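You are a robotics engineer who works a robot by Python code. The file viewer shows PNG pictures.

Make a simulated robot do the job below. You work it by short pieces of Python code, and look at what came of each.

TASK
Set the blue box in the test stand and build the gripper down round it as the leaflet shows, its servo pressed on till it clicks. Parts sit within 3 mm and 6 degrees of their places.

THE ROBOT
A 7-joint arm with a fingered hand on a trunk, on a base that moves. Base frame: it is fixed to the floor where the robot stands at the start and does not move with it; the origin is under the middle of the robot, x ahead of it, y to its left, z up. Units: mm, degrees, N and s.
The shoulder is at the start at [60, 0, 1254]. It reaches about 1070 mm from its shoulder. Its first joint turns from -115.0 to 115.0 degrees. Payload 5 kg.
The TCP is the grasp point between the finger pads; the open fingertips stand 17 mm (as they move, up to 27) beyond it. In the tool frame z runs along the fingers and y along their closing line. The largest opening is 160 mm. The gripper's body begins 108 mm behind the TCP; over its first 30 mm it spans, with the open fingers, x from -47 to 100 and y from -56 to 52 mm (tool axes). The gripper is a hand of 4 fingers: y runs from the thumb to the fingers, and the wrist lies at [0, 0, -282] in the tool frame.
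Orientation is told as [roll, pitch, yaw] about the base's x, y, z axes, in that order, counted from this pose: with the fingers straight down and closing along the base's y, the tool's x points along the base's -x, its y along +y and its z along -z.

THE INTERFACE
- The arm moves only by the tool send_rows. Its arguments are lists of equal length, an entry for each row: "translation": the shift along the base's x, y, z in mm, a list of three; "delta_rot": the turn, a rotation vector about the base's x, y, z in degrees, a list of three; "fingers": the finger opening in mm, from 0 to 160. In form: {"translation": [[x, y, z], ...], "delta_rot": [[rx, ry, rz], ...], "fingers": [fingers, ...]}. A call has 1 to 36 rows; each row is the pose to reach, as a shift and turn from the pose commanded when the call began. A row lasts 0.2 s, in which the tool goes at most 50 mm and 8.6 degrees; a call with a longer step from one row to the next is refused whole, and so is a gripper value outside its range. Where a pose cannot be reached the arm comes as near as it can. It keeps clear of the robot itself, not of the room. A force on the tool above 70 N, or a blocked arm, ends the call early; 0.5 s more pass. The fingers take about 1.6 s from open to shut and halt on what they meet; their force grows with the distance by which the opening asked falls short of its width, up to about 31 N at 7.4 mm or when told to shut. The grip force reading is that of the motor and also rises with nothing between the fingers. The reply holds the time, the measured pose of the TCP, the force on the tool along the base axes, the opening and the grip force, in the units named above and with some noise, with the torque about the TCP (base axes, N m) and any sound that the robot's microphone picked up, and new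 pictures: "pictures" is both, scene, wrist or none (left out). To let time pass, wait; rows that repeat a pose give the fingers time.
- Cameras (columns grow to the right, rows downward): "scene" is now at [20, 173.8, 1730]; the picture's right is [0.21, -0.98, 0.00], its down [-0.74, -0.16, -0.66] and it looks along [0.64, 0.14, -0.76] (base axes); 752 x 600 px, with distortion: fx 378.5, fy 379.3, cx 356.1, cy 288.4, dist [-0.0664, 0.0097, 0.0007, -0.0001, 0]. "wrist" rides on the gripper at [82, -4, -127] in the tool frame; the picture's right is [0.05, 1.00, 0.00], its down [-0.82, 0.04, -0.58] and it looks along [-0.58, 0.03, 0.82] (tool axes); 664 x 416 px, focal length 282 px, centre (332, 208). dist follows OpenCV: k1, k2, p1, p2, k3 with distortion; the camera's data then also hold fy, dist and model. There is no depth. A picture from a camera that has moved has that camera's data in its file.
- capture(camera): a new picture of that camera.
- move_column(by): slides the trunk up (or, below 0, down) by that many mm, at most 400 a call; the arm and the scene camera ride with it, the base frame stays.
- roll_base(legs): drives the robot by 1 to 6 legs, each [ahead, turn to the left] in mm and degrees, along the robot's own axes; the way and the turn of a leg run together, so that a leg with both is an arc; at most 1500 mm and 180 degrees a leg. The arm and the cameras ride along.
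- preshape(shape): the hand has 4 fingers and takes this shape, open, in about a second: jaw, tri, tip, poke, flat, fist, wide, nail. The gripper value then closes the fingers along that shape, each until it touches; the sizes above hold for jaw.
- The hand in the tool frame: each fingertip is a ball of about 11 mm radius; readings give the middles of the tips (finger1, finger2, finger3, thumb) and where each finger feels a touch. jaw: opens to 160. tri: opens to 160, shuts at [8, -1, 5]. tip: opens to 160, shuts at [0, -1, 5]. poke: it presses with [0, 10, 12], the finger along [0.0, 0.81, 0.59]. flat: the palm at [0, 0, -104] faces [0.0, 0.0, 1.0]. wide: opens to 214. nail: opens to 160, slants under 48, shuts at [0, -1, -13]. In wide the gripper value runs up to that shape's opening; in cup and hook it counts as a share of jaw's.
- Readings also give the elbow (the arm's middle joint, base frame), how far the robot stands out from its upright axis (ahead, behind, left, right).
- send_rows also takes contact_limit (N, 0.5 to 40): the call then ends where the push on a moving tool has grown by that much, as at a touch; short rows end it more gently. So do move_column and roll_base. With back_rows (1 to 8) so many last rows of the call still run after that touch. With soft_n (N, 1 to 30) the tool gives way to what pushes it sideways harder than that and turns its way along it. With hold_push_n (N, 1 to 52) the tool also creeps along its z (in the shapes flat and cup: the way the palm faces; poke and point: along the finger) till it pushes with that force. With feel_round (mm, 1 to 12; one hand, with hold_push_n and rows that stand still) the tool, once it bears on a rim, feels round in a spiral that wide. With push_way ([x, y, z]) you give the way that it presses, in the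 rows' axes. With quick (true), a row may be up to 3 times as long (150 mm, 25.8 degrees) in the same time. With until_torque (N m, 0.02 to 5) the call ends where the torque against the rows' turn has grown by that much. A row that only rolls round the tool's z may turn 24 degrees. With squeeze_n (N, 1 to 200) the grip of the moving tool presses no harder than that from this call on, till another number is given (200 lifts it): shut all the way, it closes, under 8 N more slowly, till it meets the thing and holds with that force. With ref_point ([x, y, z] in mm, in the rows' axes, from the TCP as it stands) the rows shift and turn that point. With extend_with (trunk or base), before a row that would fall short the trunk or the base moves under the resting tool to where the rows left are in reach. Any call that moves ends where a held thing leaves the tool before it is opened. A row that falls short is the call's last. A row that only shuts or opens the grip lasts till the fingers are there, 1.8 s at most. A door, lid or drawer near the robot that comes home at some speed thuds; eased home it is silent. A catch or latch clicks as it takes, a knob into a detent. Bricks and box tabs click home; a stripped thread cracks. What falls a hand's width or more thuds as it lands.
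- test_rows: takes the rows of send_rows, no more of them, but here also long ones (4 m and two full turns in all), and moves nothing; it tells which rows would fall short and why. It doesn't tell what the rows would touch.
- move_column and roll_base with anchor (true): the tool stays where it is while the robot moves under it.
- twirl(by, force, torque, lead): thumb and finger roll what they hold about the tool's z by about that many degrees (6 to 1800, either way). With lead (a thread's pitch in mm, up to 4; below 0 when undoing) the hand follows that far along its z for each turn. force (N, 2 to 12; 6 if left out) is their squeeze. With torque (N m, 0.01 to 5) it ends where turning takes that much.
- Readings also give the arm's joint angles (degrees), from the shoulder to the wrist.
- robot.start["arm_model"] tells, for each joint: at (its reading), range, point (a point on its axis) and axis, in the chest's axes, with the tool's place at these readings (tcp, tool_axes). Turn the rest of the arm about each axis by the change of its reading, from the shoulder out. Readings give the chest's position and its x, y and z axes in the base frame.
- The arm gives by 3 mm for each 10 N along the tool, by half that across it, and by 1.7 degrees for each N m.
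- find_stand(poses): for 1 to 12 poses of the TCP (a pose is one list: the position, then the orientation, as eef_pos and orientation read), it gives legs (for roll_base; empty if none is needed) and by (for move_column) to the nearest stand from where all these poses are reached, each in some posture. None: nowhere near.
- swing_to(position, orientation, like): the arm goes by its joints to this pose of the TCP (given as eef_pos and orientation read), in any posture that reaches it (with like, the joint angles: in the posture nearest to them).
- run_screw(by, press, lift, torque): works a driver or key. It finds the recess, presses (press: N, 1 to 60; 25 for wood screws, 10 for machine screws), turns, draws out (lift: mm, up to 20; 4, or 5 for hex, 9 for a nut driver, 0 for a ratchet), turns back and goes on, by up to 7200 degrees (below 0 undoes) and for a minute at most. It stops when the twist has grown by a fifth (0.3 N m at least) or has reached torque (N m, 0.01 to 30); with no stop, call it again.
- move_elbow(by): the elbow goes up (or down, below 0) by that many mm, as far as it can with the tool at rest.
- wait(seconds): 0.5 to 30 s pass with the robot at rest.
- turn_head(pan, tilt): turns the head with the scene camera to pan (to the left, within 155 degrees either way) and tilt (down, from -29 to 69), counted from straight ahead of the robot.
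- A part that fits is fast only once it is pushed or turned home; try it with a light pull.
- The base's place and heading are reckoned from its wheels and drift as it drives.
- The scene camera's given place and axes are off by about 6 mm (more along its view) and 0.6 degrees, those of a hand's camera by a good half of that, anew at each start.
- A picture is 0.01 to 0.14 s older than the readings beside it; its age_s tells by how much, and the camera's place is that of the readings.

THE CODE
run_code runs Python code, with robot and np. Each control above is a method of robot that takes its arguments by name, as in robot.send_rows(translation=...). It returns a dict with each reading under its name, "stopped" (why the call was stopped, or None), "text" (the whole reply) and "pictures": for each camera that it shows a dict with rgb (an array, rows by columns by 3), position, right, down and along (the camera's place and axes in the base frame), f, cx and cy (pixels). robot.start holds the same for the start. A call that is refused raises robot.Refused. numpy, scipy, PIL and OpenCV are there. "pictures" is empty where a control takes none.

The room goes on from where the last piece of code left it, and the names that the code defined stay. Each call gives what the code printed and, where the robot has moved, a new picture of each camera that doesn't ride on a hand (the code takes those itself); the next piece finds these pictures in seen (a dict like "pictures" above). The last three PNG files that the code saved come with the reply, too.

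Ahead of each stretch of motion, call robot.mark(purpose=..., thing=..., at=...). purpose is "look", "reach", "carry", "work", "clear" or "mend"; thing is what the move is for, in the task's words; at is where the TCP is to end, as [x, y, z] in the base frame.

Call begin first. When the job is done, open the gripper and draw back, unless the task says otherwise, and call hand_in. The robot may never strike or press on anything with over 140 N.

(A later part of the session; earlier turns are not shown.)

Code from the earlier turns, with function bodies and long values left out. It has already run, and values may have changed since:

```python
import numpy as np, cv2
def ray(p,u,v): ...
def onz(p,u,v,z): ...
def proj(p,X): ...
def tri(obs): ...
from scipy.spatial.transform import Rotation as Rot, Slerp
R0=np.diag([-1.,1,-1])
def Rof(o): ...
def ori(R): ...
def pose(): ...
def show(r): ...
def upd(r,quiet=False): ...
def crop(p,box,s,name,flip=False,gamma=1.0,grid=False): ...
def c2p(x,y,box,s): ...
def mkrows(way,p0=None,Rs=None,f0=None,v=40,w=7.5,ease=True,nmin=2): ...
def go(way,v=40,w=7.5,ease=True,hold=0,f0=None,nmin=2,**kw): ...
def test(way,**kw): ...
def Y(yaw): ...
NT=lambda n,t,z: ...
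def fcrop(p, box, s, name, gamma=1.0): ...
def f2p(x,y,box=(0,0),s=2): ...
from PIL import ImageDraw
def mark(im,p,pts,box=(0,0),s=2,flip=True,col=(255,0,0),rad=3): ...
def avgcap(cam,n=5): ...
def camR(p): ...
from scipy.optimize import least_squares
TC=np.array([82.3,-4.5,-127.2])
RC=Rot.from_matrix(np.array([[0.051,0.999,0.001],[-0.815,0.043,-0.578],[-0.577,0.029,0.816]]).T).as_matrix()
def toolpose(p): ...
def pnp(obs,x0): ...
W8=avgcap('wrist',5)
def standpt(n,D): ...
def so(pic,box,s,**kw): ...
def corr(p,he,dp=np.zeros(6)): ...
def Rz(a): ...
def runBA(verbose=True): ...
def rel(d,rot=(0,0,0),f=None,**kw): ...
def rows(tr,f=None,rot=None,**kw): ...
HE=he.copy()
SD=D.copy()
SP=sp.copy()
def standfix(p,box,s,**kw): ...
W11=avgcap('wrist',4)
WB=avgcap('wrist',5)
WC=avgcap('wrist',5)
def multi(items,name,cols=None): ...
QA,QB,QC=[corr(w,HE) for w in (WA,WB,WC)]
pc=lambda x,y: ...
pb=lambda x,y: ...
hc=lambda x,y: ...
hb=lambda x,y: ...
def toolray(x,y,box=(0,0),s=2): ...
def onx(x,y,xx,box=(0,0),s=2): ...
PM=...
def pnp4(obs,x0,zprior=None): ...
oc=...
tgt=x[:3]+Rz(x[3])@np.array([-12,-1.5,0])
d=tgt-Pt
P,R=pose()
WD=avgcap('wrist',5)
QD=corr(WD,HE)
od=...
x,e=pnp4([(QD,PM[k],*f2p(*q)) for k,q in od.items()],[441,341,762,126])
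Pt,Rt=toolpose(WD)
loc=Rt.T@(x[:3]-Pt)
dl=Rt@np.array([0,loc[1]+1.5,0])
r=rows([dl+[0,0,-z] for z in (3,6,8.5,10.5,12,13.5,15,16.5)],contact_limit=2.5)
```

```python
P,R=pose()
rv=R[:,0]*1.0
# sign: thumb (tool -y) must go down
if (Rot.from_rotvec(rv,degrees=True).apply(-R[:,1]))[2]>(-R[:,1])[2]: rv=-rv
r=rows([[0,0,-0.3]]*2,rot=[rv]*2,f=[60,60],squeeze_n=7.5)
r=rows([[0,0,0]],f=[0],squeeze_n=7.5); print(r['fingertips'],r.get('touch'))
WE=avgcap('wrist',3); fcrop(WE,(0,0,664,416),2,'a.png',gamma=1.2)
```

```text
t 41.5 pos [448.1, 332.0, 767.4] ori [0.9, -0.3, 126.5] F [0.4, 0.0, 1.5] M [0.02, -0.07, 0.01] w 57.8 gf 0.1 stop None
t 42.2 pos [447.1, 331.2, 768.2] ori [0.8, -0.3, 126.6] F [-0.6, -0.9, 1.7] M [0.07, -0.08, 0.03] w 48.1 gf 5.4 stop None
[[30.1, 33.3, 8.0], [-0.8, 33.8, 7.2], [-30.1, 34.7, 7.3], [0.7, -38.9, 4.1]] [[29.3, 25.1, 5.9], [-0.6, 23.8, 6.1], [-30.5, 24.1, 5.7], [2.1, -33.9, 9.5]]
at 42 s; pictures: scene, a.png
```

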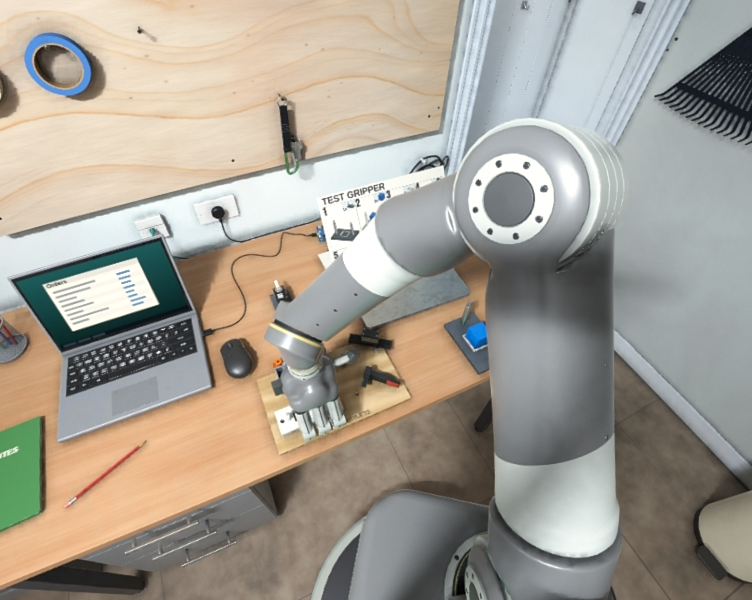

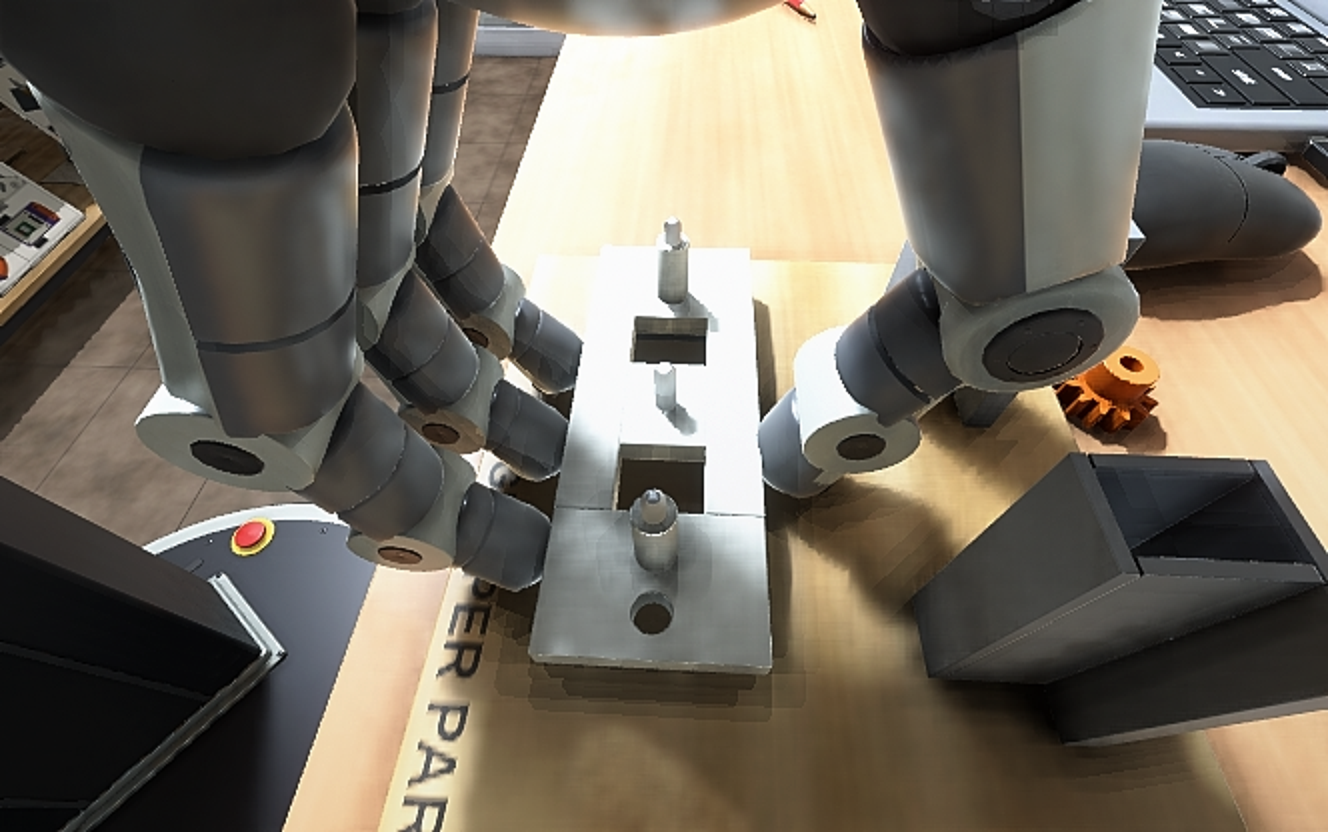

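```python
robot.mark(purpose='carry',thing='white plate',at=[692,-9,835])
r=rows([[0,0,4],[0,0,12],[0,0,24],[0,0,34]]); print(r['fingertips'],r.get('touch'))
WF=avgcap('wrist',4); fcrop(WF,(240,95,410,350),5,'a.png',gamma=1.6)
```

```text
t 43.4 pos [447.9, 331.4, 802.0] ori [0.9, -0.3, 126.5] F [0.4, -0.3, 0.1] M [0.0, -0.02, 0.02] w 49.1 gf 8.1 stop None
[[29.8, 34.9, 5.2], [0.5, 34.0, 6.4], [-29.5, 33.3, 6.8], [0.2, -37.0, 4.0]] [[29.8, 24.8, 6.7], [-0.6, 24.5, 6.2], [-29.9, 24.6, 6.4], [-0.5, -26.9, 3.7]]
at 43 s; pictures: scene, a.png
```

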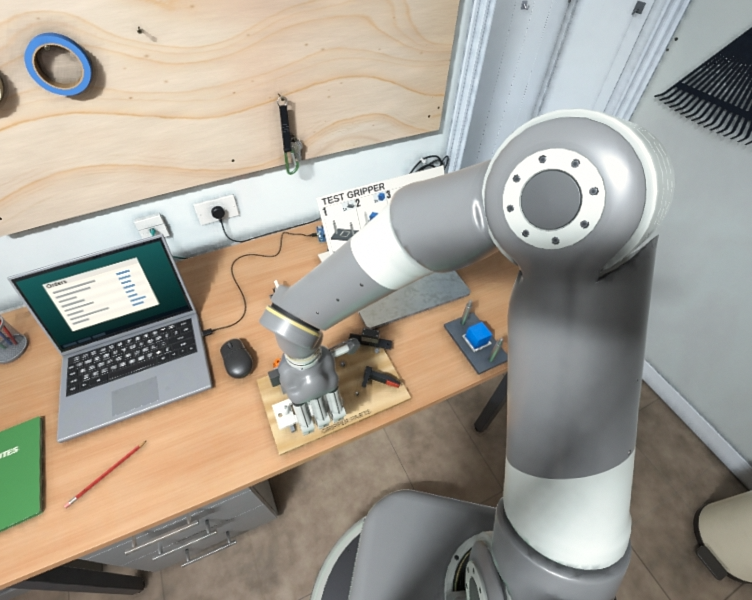

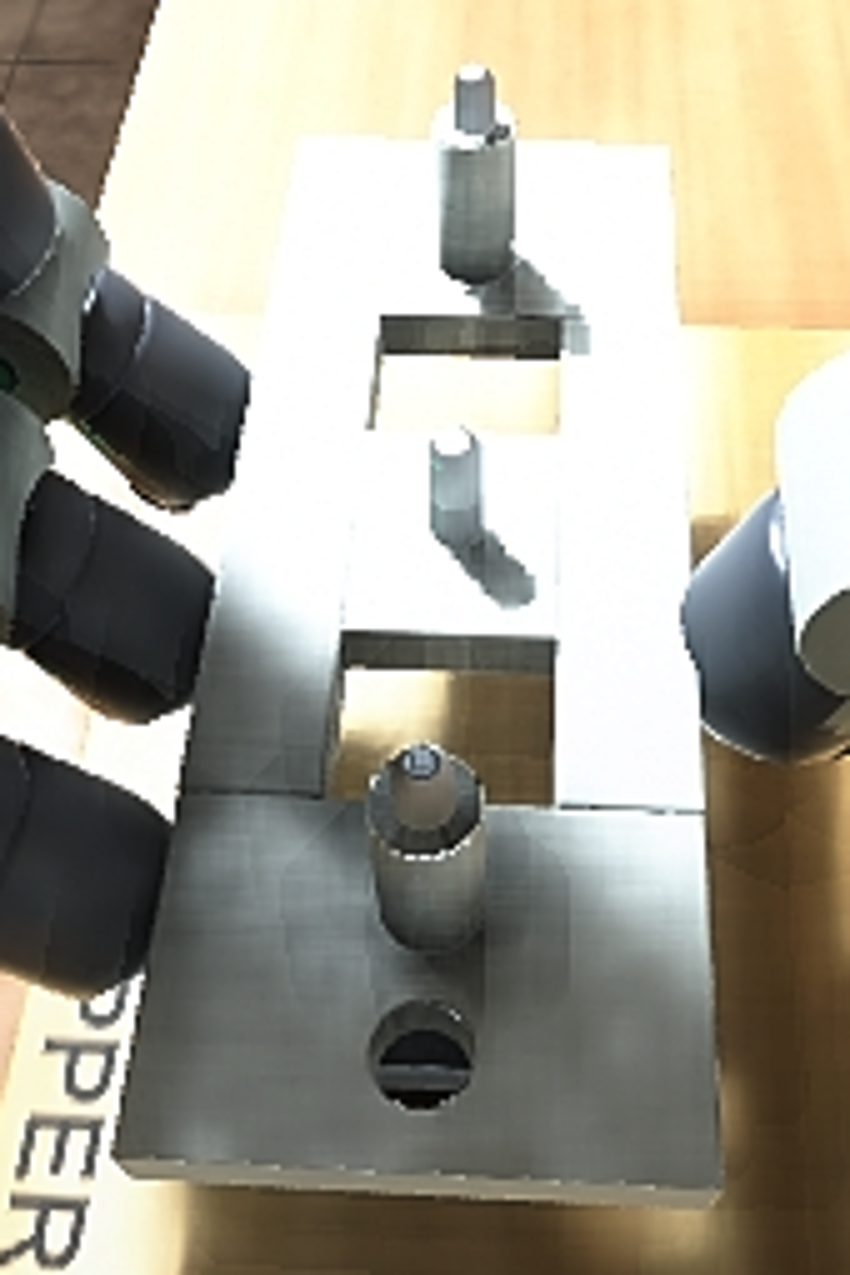

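```python
def inhand(W,model,obs,box,s,x0):
    """pose of the model in the tool frame"""
    Q=corr(W,HE); Pt,Rt=toolpose(W)
    Rw=Rt@x0[1]; xw=np.r_[Pt+Rt@np.array(x0[0],float),Rot.from_matrix(Rw).as_rotvec(degrees=True)]
    x,e=pnp([(Q,model[k],*f2p(*q,box,s)) for k,q in obs.items()],xw)
    Rm=Rot.from_rotvec(x[3:],degrees=True).as_matrix()
    print('world',x[:3],Rot.from_matrix(Rm).as_euler('xyz',degrees=True),'rms',round(e,2),'tool',Rt.T@(x[:3]-Pt))
    return Rt.T@(x[:3]-Pt),Rt.T@Rm
PM.update(pinN=(-45,0,27),pinF=(45,0,27),pinC=(0,0,14))
of=dict(cNL=(114,1158),cNR=(721,1186),cFL=(298,137),cFR=(668,145),wF_FL=(381,315),wF_FR=(560,318),wF_NL=(367,428),wF_NR=(558,434),wN_FL=(343,631),wN_FR=(556,639),wN_NL=(323,797),wN_NR=(555,806),holeN=(421,1053))
pt,Rp=inhand(WF,PM,of,(240,95),5,([-12,0,3],R0))
of2=dict(of,pinN=(421,762),pinF=(474,73),pinC=(454,440))
pt,Rp=inhand(WF,PM,of2,(240,95),5,([-12,0,3],R0))
def tool_for(pt,Rp,Xw,Rw):
    R=Rw@Rp.T; return np.array(Xw,float)-R@pt,R
Pg,Rg=tool_for(pt,Rp,SP[:3]+[0,0,SD[5]+8+22],Rz(SP[3])); print(Pg,ori(Rg))
P,R=pose()
r=go([(P+[0,-5,45],R,0),([520,230,880],Y(100),0),([630,80,885],Y(58),0),(Pg,Rg,0)],v=32,w=6.5)
WG=avgcap('wrist',5); fcrop(WG,(0,0,664,416),2,'a.png',gamma=1.2); fcrop(WG,(240,95,410,416),4,'b.png',gamma=1.2)
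```

```text
world [442.1 342.  798.3] [ -0.    0.7 126.5] rms 0.48 tool [-12.4  -1.5   3.2]
world [442.3 341.8 799.1] [ -0.    1.  126.5] rms 0.64 tool [-12.1  -1.5   2.3]
[691.5  -7.7 873.4] [ 1.  -1.2 37. ]
t 47.2 pos [692.4, -9.3, 872.7] ori [1.2, -1.0, 37.2] F [0.6, 0.0, -0.4] M [-0.04, -0.01, 0.02] w 49.0 gf 7.5 stop None
at 47 s; pictures: scene, a.png, b.png
```

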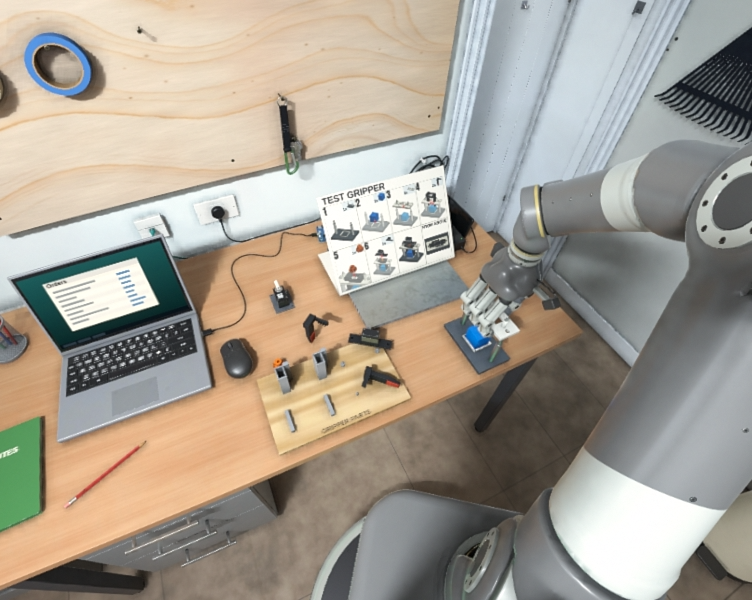

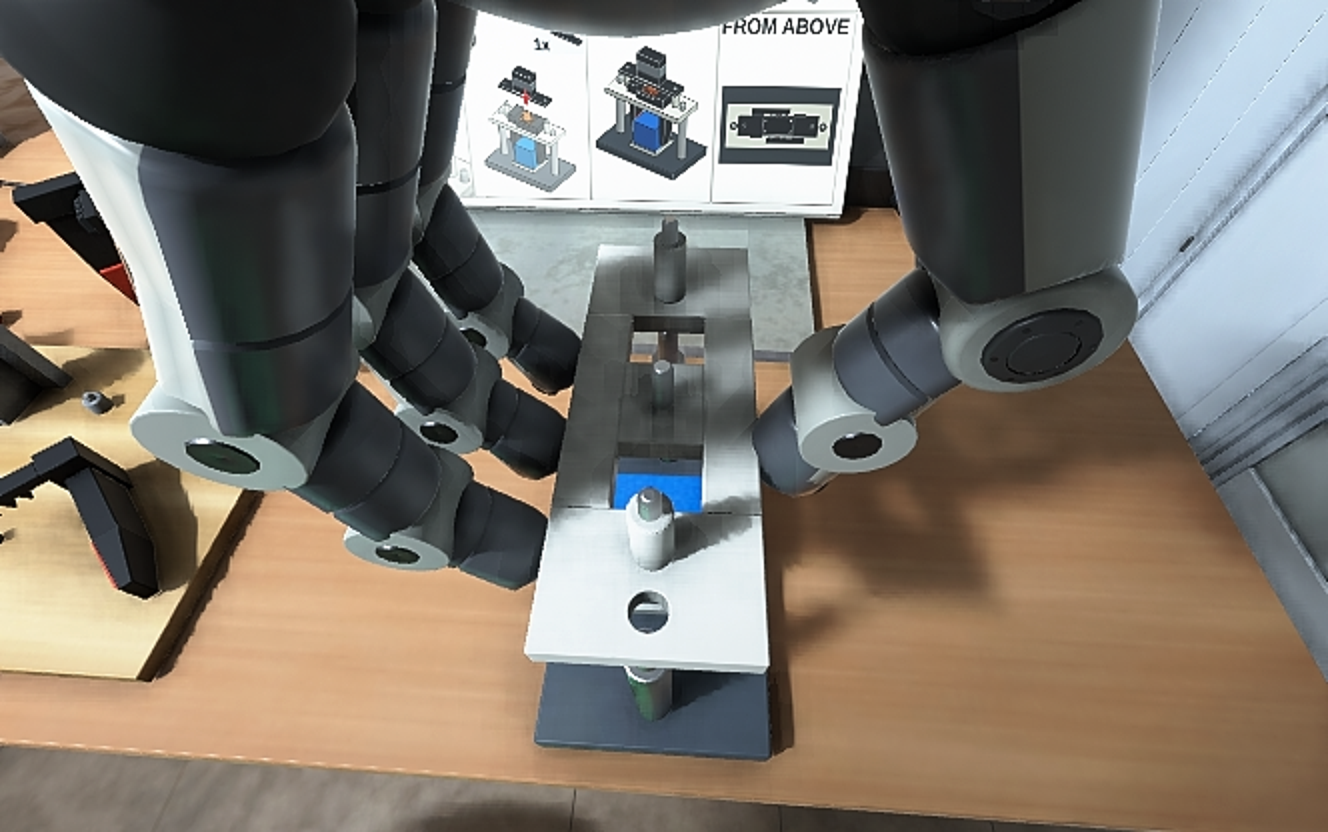

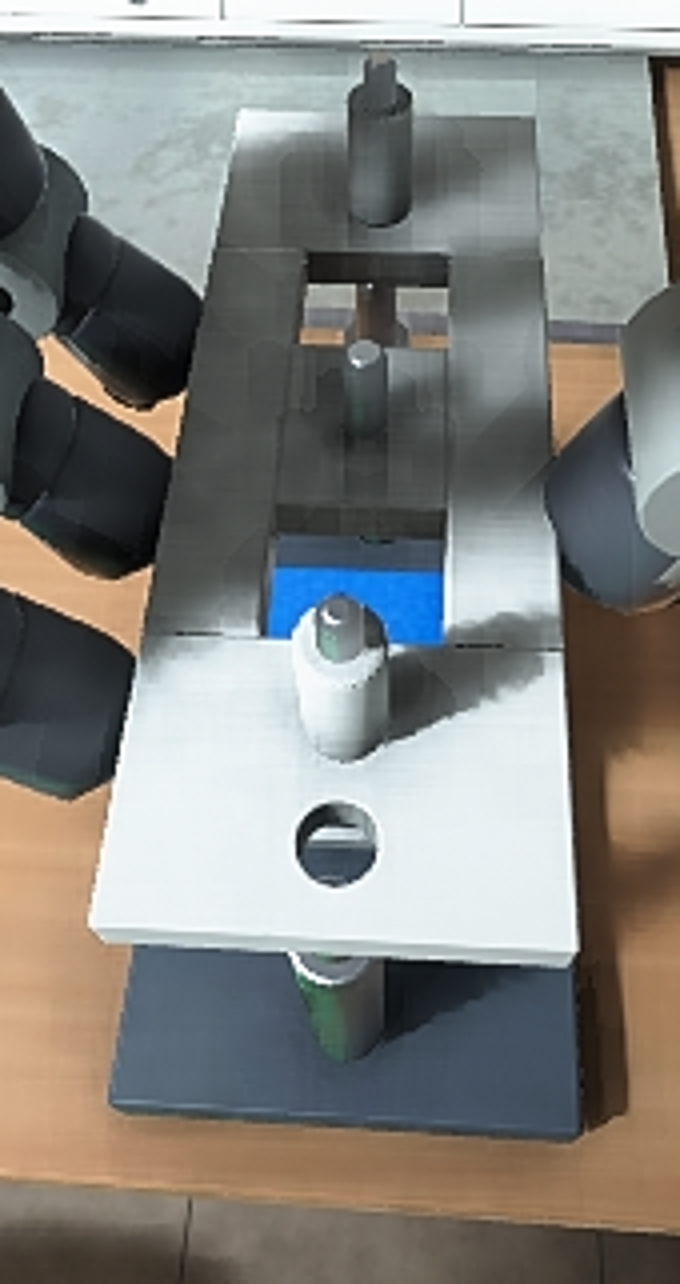

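```python
def circ(c,r,n=40,R=np.eye(3)): 
    a=np.linspace(0,2*np.pi,n); return np.array(c,float)+np.stack([r*np.cos(a),r*np.sin(a),0*a],1)@R.T
def line(im,p,pts,box,s,col=(255,0,0),flip=True):
    uv=proj(p,pts)
    if flip: uv=np.array([663,415])-uv
    xy=(uv+0.5-np.array(box[:2]))*s
    ImageDraw.Draw(im).line([tuple(q) for q in xy],fill=col,width=1)
def S2W(m): return SP[:3]+np.array(m,float)@Rz(SP[3]).T
def drawstand(im,Q,box,s):
    line(im,Q,S2W([standpt(n,SD) for n in('FL','FR','NR','NL','FL')]),box,s)
    for sg in(1,-1):
        for z,r_ in((0,7),(SD[6],7),(SD[6],4),(SD[5],2.3),(SD[5]-3,4)): line(im,Q,S2W(circ((sg*SD[4],0,z),r_)),box,s,(255,255,0))
    line(im,Q,S2W([(20,20,40),(20,-20,40),(-20,-20,40),(-20,20,40),(20,20,40)]),box,s,(0,255,0))
QG,d=standfix(WG,(240,95),4,NL=(108,1103),NR=(582,1127))
bA=(290,145,380,265); bB=(255,280,395,390)
i1=fcrop(WG,bA,8,None,gamma=.7); drawstand(i1,QG,bA,8); i2=fcrop(WG,bB,8,None,gamma=.9); drawstand(i2,QG,bB,8); multi([i1,i2],'a.png')
og=dict(cNL=(89,922),cNR=(580,951),cFL=(240,110),cFR=(536,116),wF_FL=(306,251),wF_FR=(449,255),wF_NL=(293,345),wF_NR=(449,349),wN_FL=(274,504),wN_FR=(446,510),wN_NL=(259,636),wN_NR=(445,645),holeN=(336,843),pinC=(364,353))
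x,e=pnp([(QG,PM[k],*f2p(*q,(240,95),4)) for k,q in og.items()],[702,-1,871,0,0,37]); print(Rz(-SP[3])@(x[:3]-SP[:3]),Rot.from_rotvec(x[3:],degrees=True).as_euler('xyz',degrees=True),e)
```

```text
dp [-0.17, -1.09, -1.43, 0.01, 0.01, -0.3] rms 0.66
[ -0.5  -3.1 118.6] [ 0.3  0.4 36.8] 0.6058780043729703
at 47 s; pictures: a.png
```

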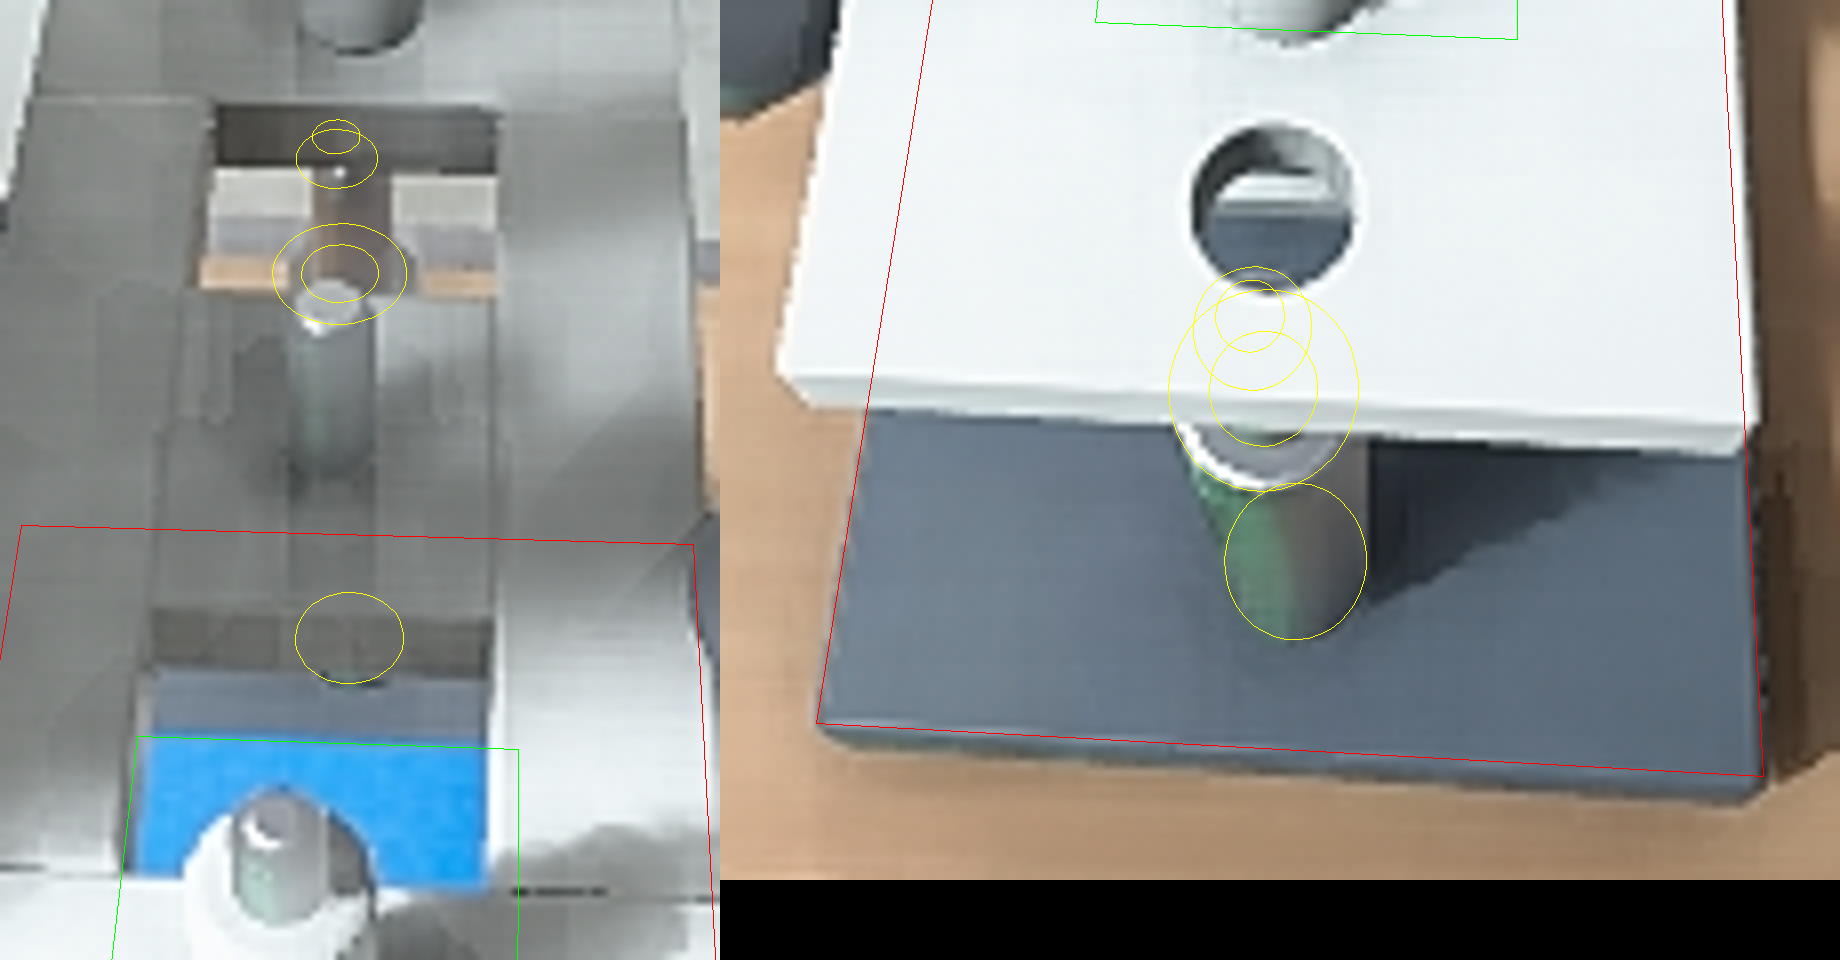

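```python
def Sd(a,b,c): return Rz(SP[3])@np.array([a,b,c],float)
d=Sd(0.5,2.2,0)
r=rows([d+[0,0,-z] for z in (5,11,16,17)])
WH=avgcap('wrist',5)
QH,dd=standfix(WH,(0,0),2,NL=(527,738),NR=(778,753)) if False else (corr(WH,HE),0)
bB=(250,280,400,395)
i1=fcrop(WH,bA,8,None,gamma=.7); drawstand(i1,QH,bA,8); i2=fcrop(WH,bB,8,None,gamma=.9); drawstand(i2,QH,bB,8); multi([i1,i2],'a.png')
```

```text
t 48.3 pos [691.1, -6.5, 856.1] ori [1.0, -0.9, 36.6] F [0.4, 0.5, -0.6] M [-0.05, 0.03, 0.01] w 49.0 gf 7.7 stop None
at 48 s; pictures: scene, a.png
```

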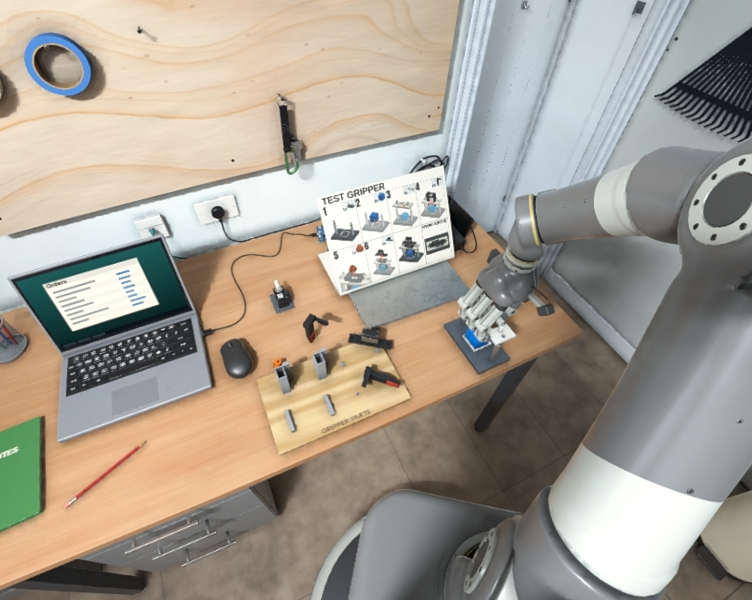

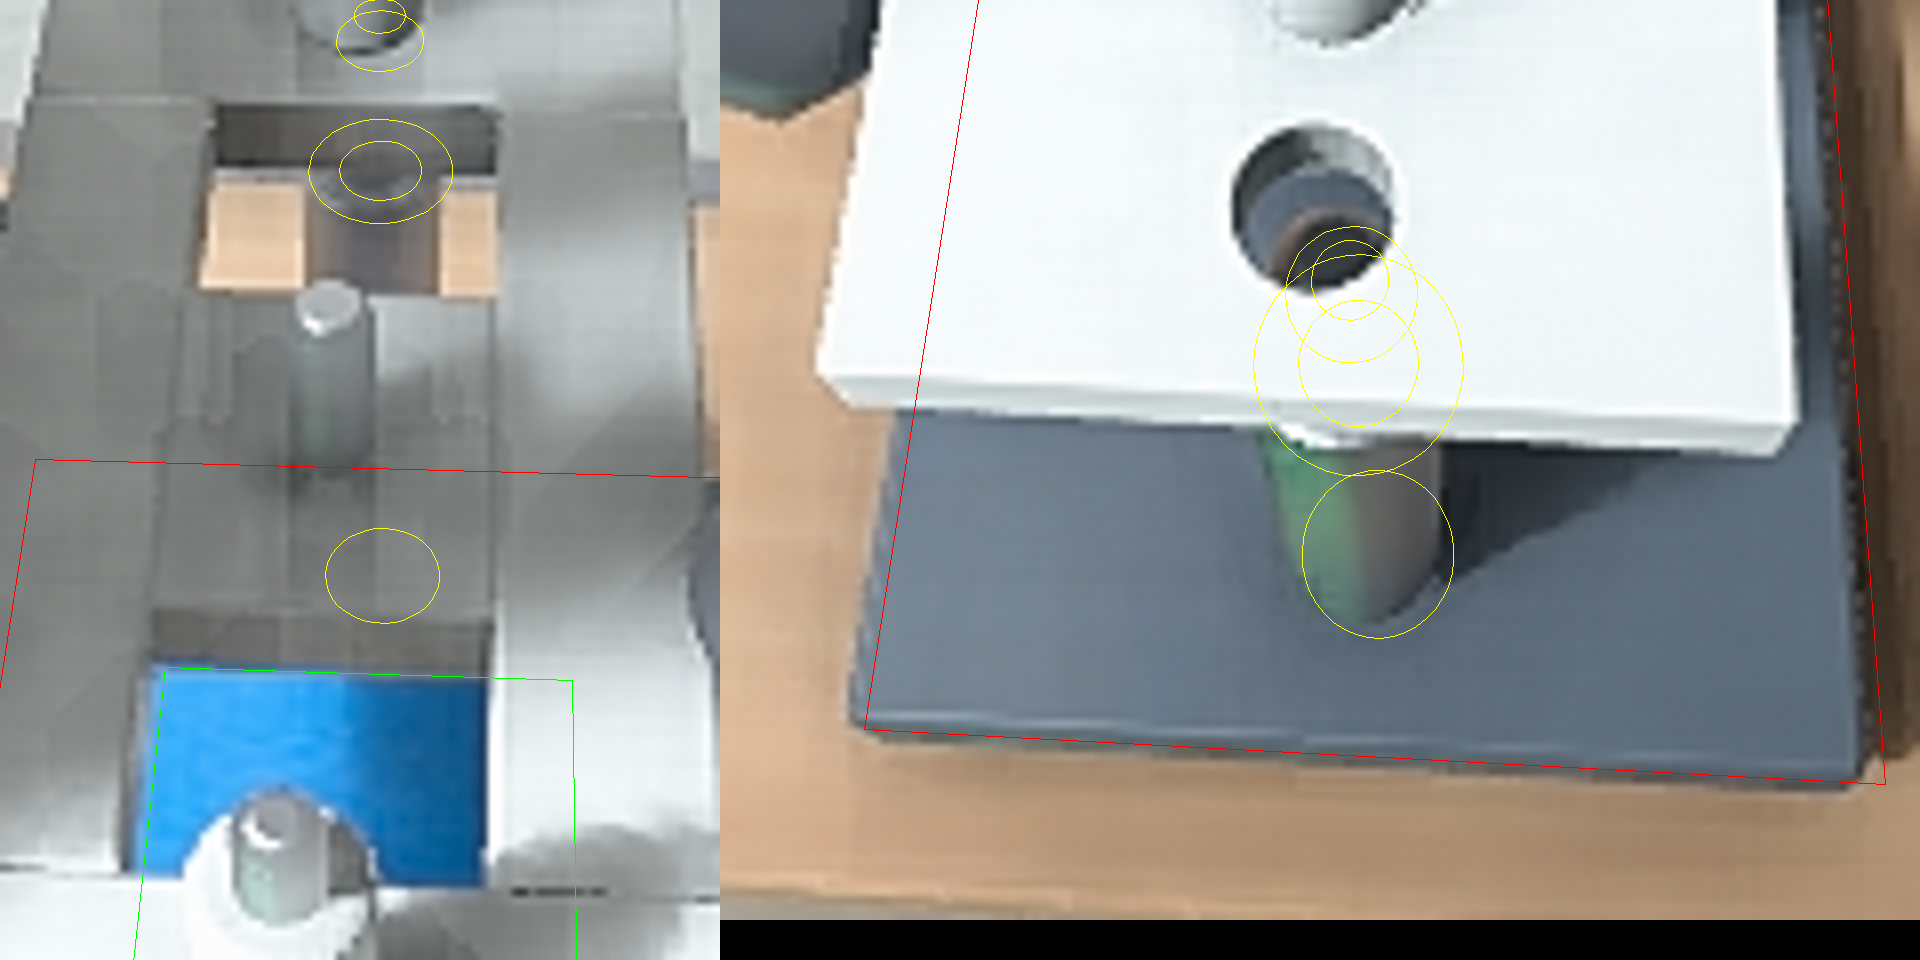

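```python
def conv(q,b_from,s_from,b_to,s_to): return ((b_from[0]+q[0]/s_from-b_to[0])*s_to,(b_from[1]+q[1]/s_from-b_to[1])*s_to)
QH,d=standfix(WH,bB,8,NL=(130,712),NR=(1143,764),pN=(618,260),sF=conv((375,166),bA,8,bB,8))
x,e=pnp([(QH,PM[k],*f2p(*q,(240,95),4)) for k,q in og.items()],[702,-1,871,0,0,37]); print(Rz(-SP[3])@(x[:3]-SP[:3]),Rot.from_rotvec(x[3:],degrees=True).as_euler('xyz',degrees=True),e)
Rm=Rot.from_rotvec(x[3:],degrees=True).as_matrix()
for a in(-59,59): print(Rz(-SP[3])@(x[:3]+Rm@np.array([a,0,-8])-SP[:3]))
```

```text
dp [-0.64, -1.46, 0.88, -0.27, -0.16, 0.09] rms 0.85
[  0.3   0.6 102.2] [ 0.   0.6 36.8] 0.6062588498776729
[-58.8   0.8  94.7]
[59.2  0.4 93.6]
at 48 s; pictures: none, as the robot has not moved
```

```python
d=Sd(-0.3,-0.7,0)
r=rows([d+[0,0,-z] for z in (2,4.5,7,10,14,18,21,23.5,25.5,27)],contact_limit=4)
WI=avgcap('wrist',4); fcrop(WI,(230,90,420,400),4,'a.png')
```

```text
t 50.9 pos [692.0, -6.0, 832.0] ori [1.0, -0.9, 36.7] F [-0.1, -0.5, 1.4] M [-0.02, 0.02, -0.01] w 49.2 gf 7.7 stop stopped in row 10: the force on the tool changed by as much as was asked; the commanded pose now lies on the row's line, as far along as the tool got
at 51 s; pictures: scene, a.png
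```

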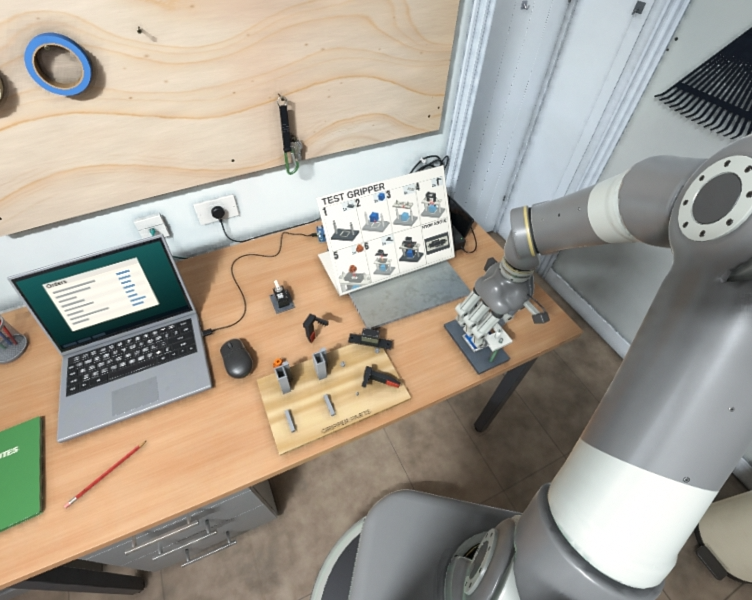

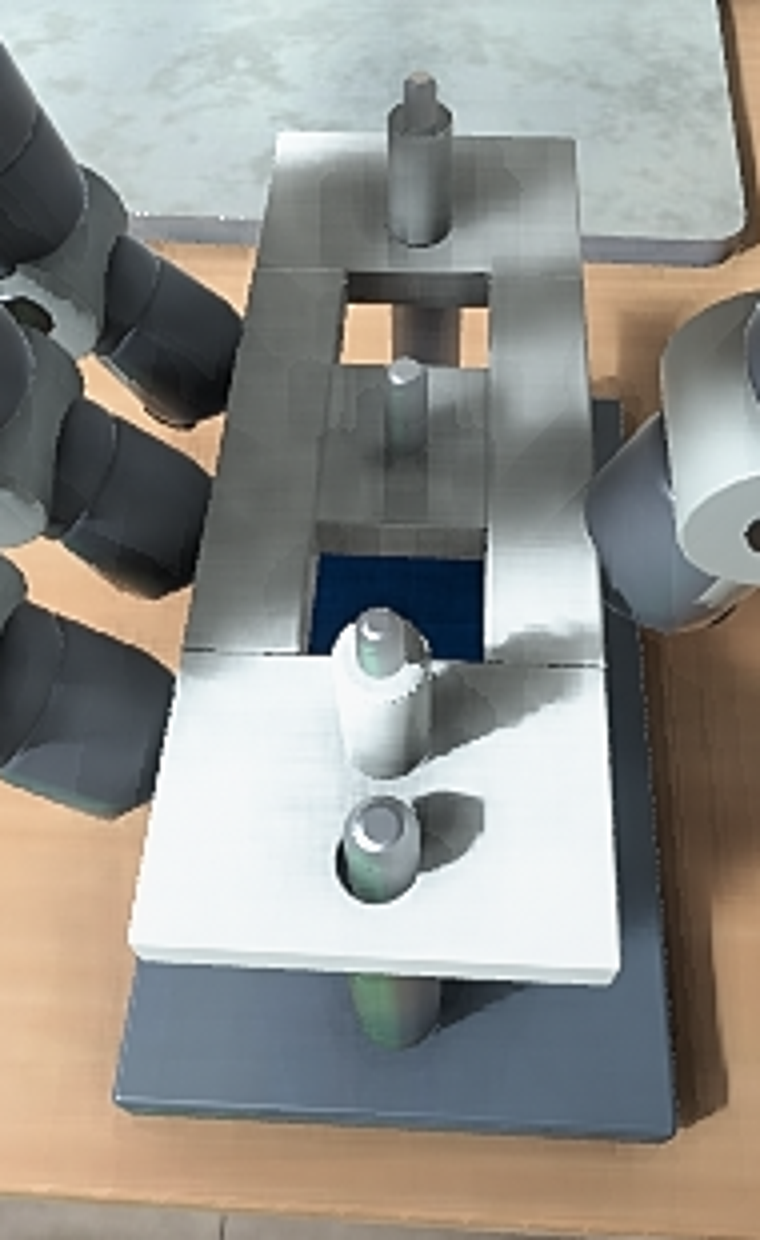

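```python
robot.mark(purpose='clear',thing='white plate',at=[685,5,900])
r=rows([[0,0,0],[0,0,1],[0,0,15],[0,0,42],[-3,5,62],[-7,11,70]],f=[60,72,80,88,96,104],squeeze_n=200)
WJ=avgcap('wrist',5)
fcrop(WJ,(0,0,664,416),2,'a.png')
multi([fcrop(WB,(305,305,405,416),8,None,gamma=.5),fcrop(WG,(0,205,100,310),8,None,gamma=.5)],'b.png')
multi([fcrop(W8,(0,230,100,335),8,None,gamma=.5),fcrop(W11,(0,235,120,330),8,None,gamma=.5)],'c.png')
```

```text
t 53.2 pos [682.9, 5.8, 902.4] ori [0.9, -1.1, 36.7] F [-0.1, 0.1, -0.1] M [-0.01, 0.0, 0.02] w 99.9 gf 0.1 stop None
at 53 s; pictures: scene, a.png, b.png, c.png
```

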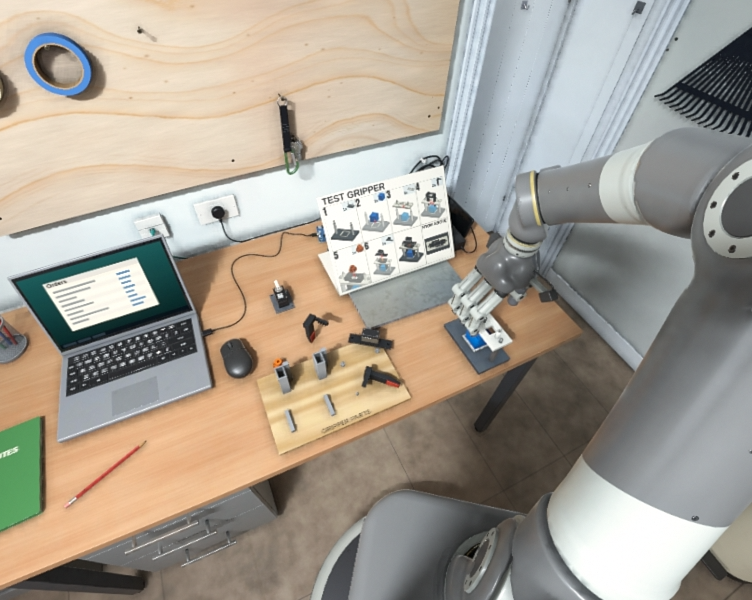

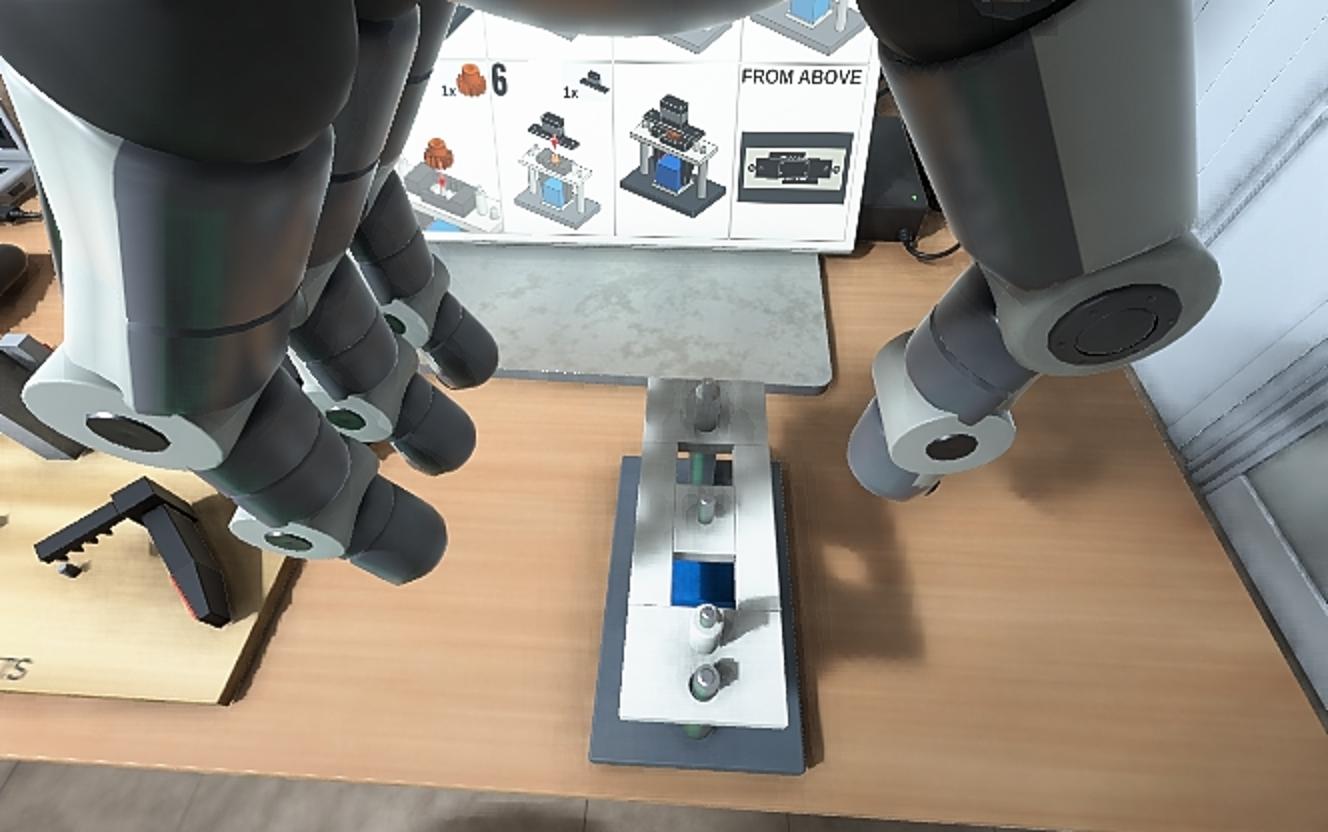

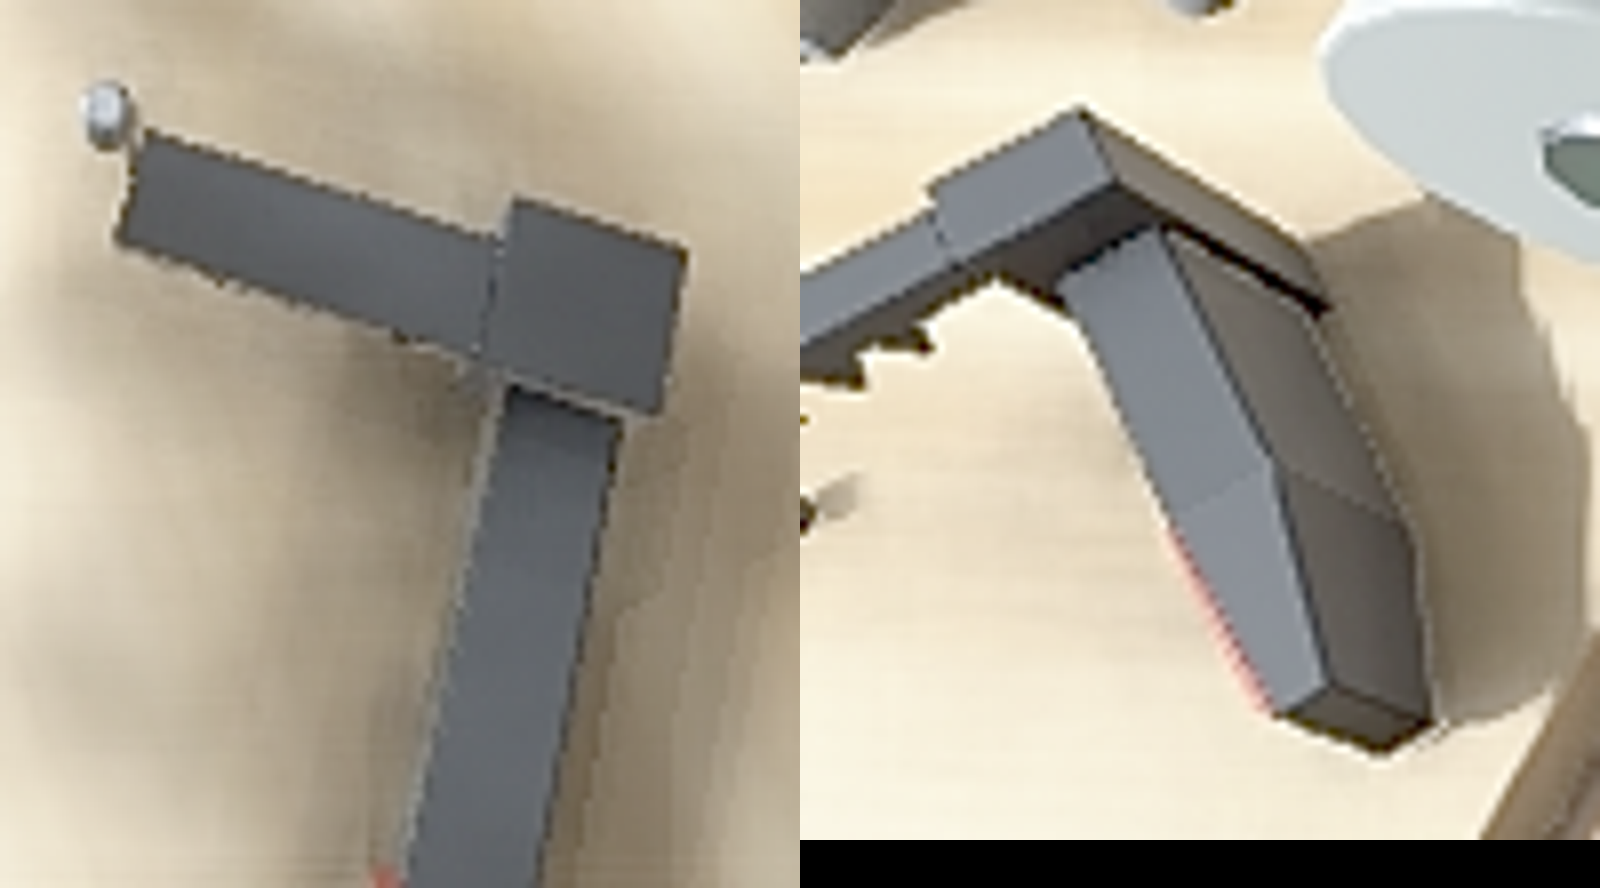

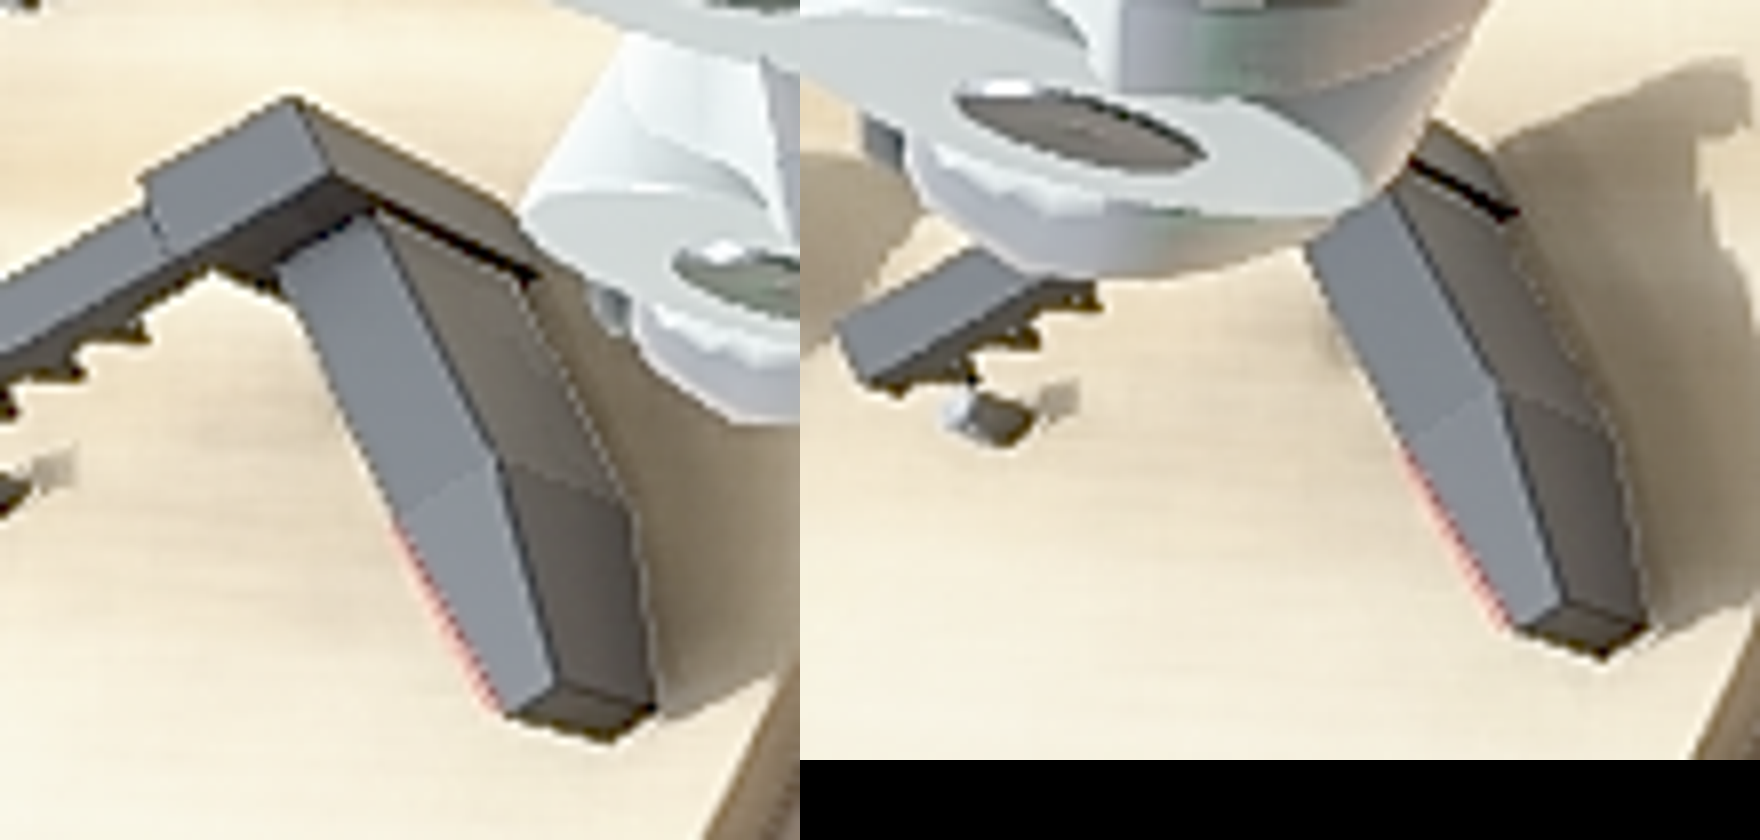

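```python
multi([fcrop(WC,(540,310,664,416),7,None,gamma=.55),fcrop(WB,(435,140,495,225),9,None,gamma=.55)],'a.png')
multi([fcrop(WG,(0,75,80,160),9,None,gamma=.45),fcrop(W8,(0,95,60,165),9,None,gamma=.45)],'b.png')
fcrop(WJ,(5,230,125,325),9,'c.png',gamma=.5)
```

```text
at 53 s; pictures: a.png, b.png, c.png
```

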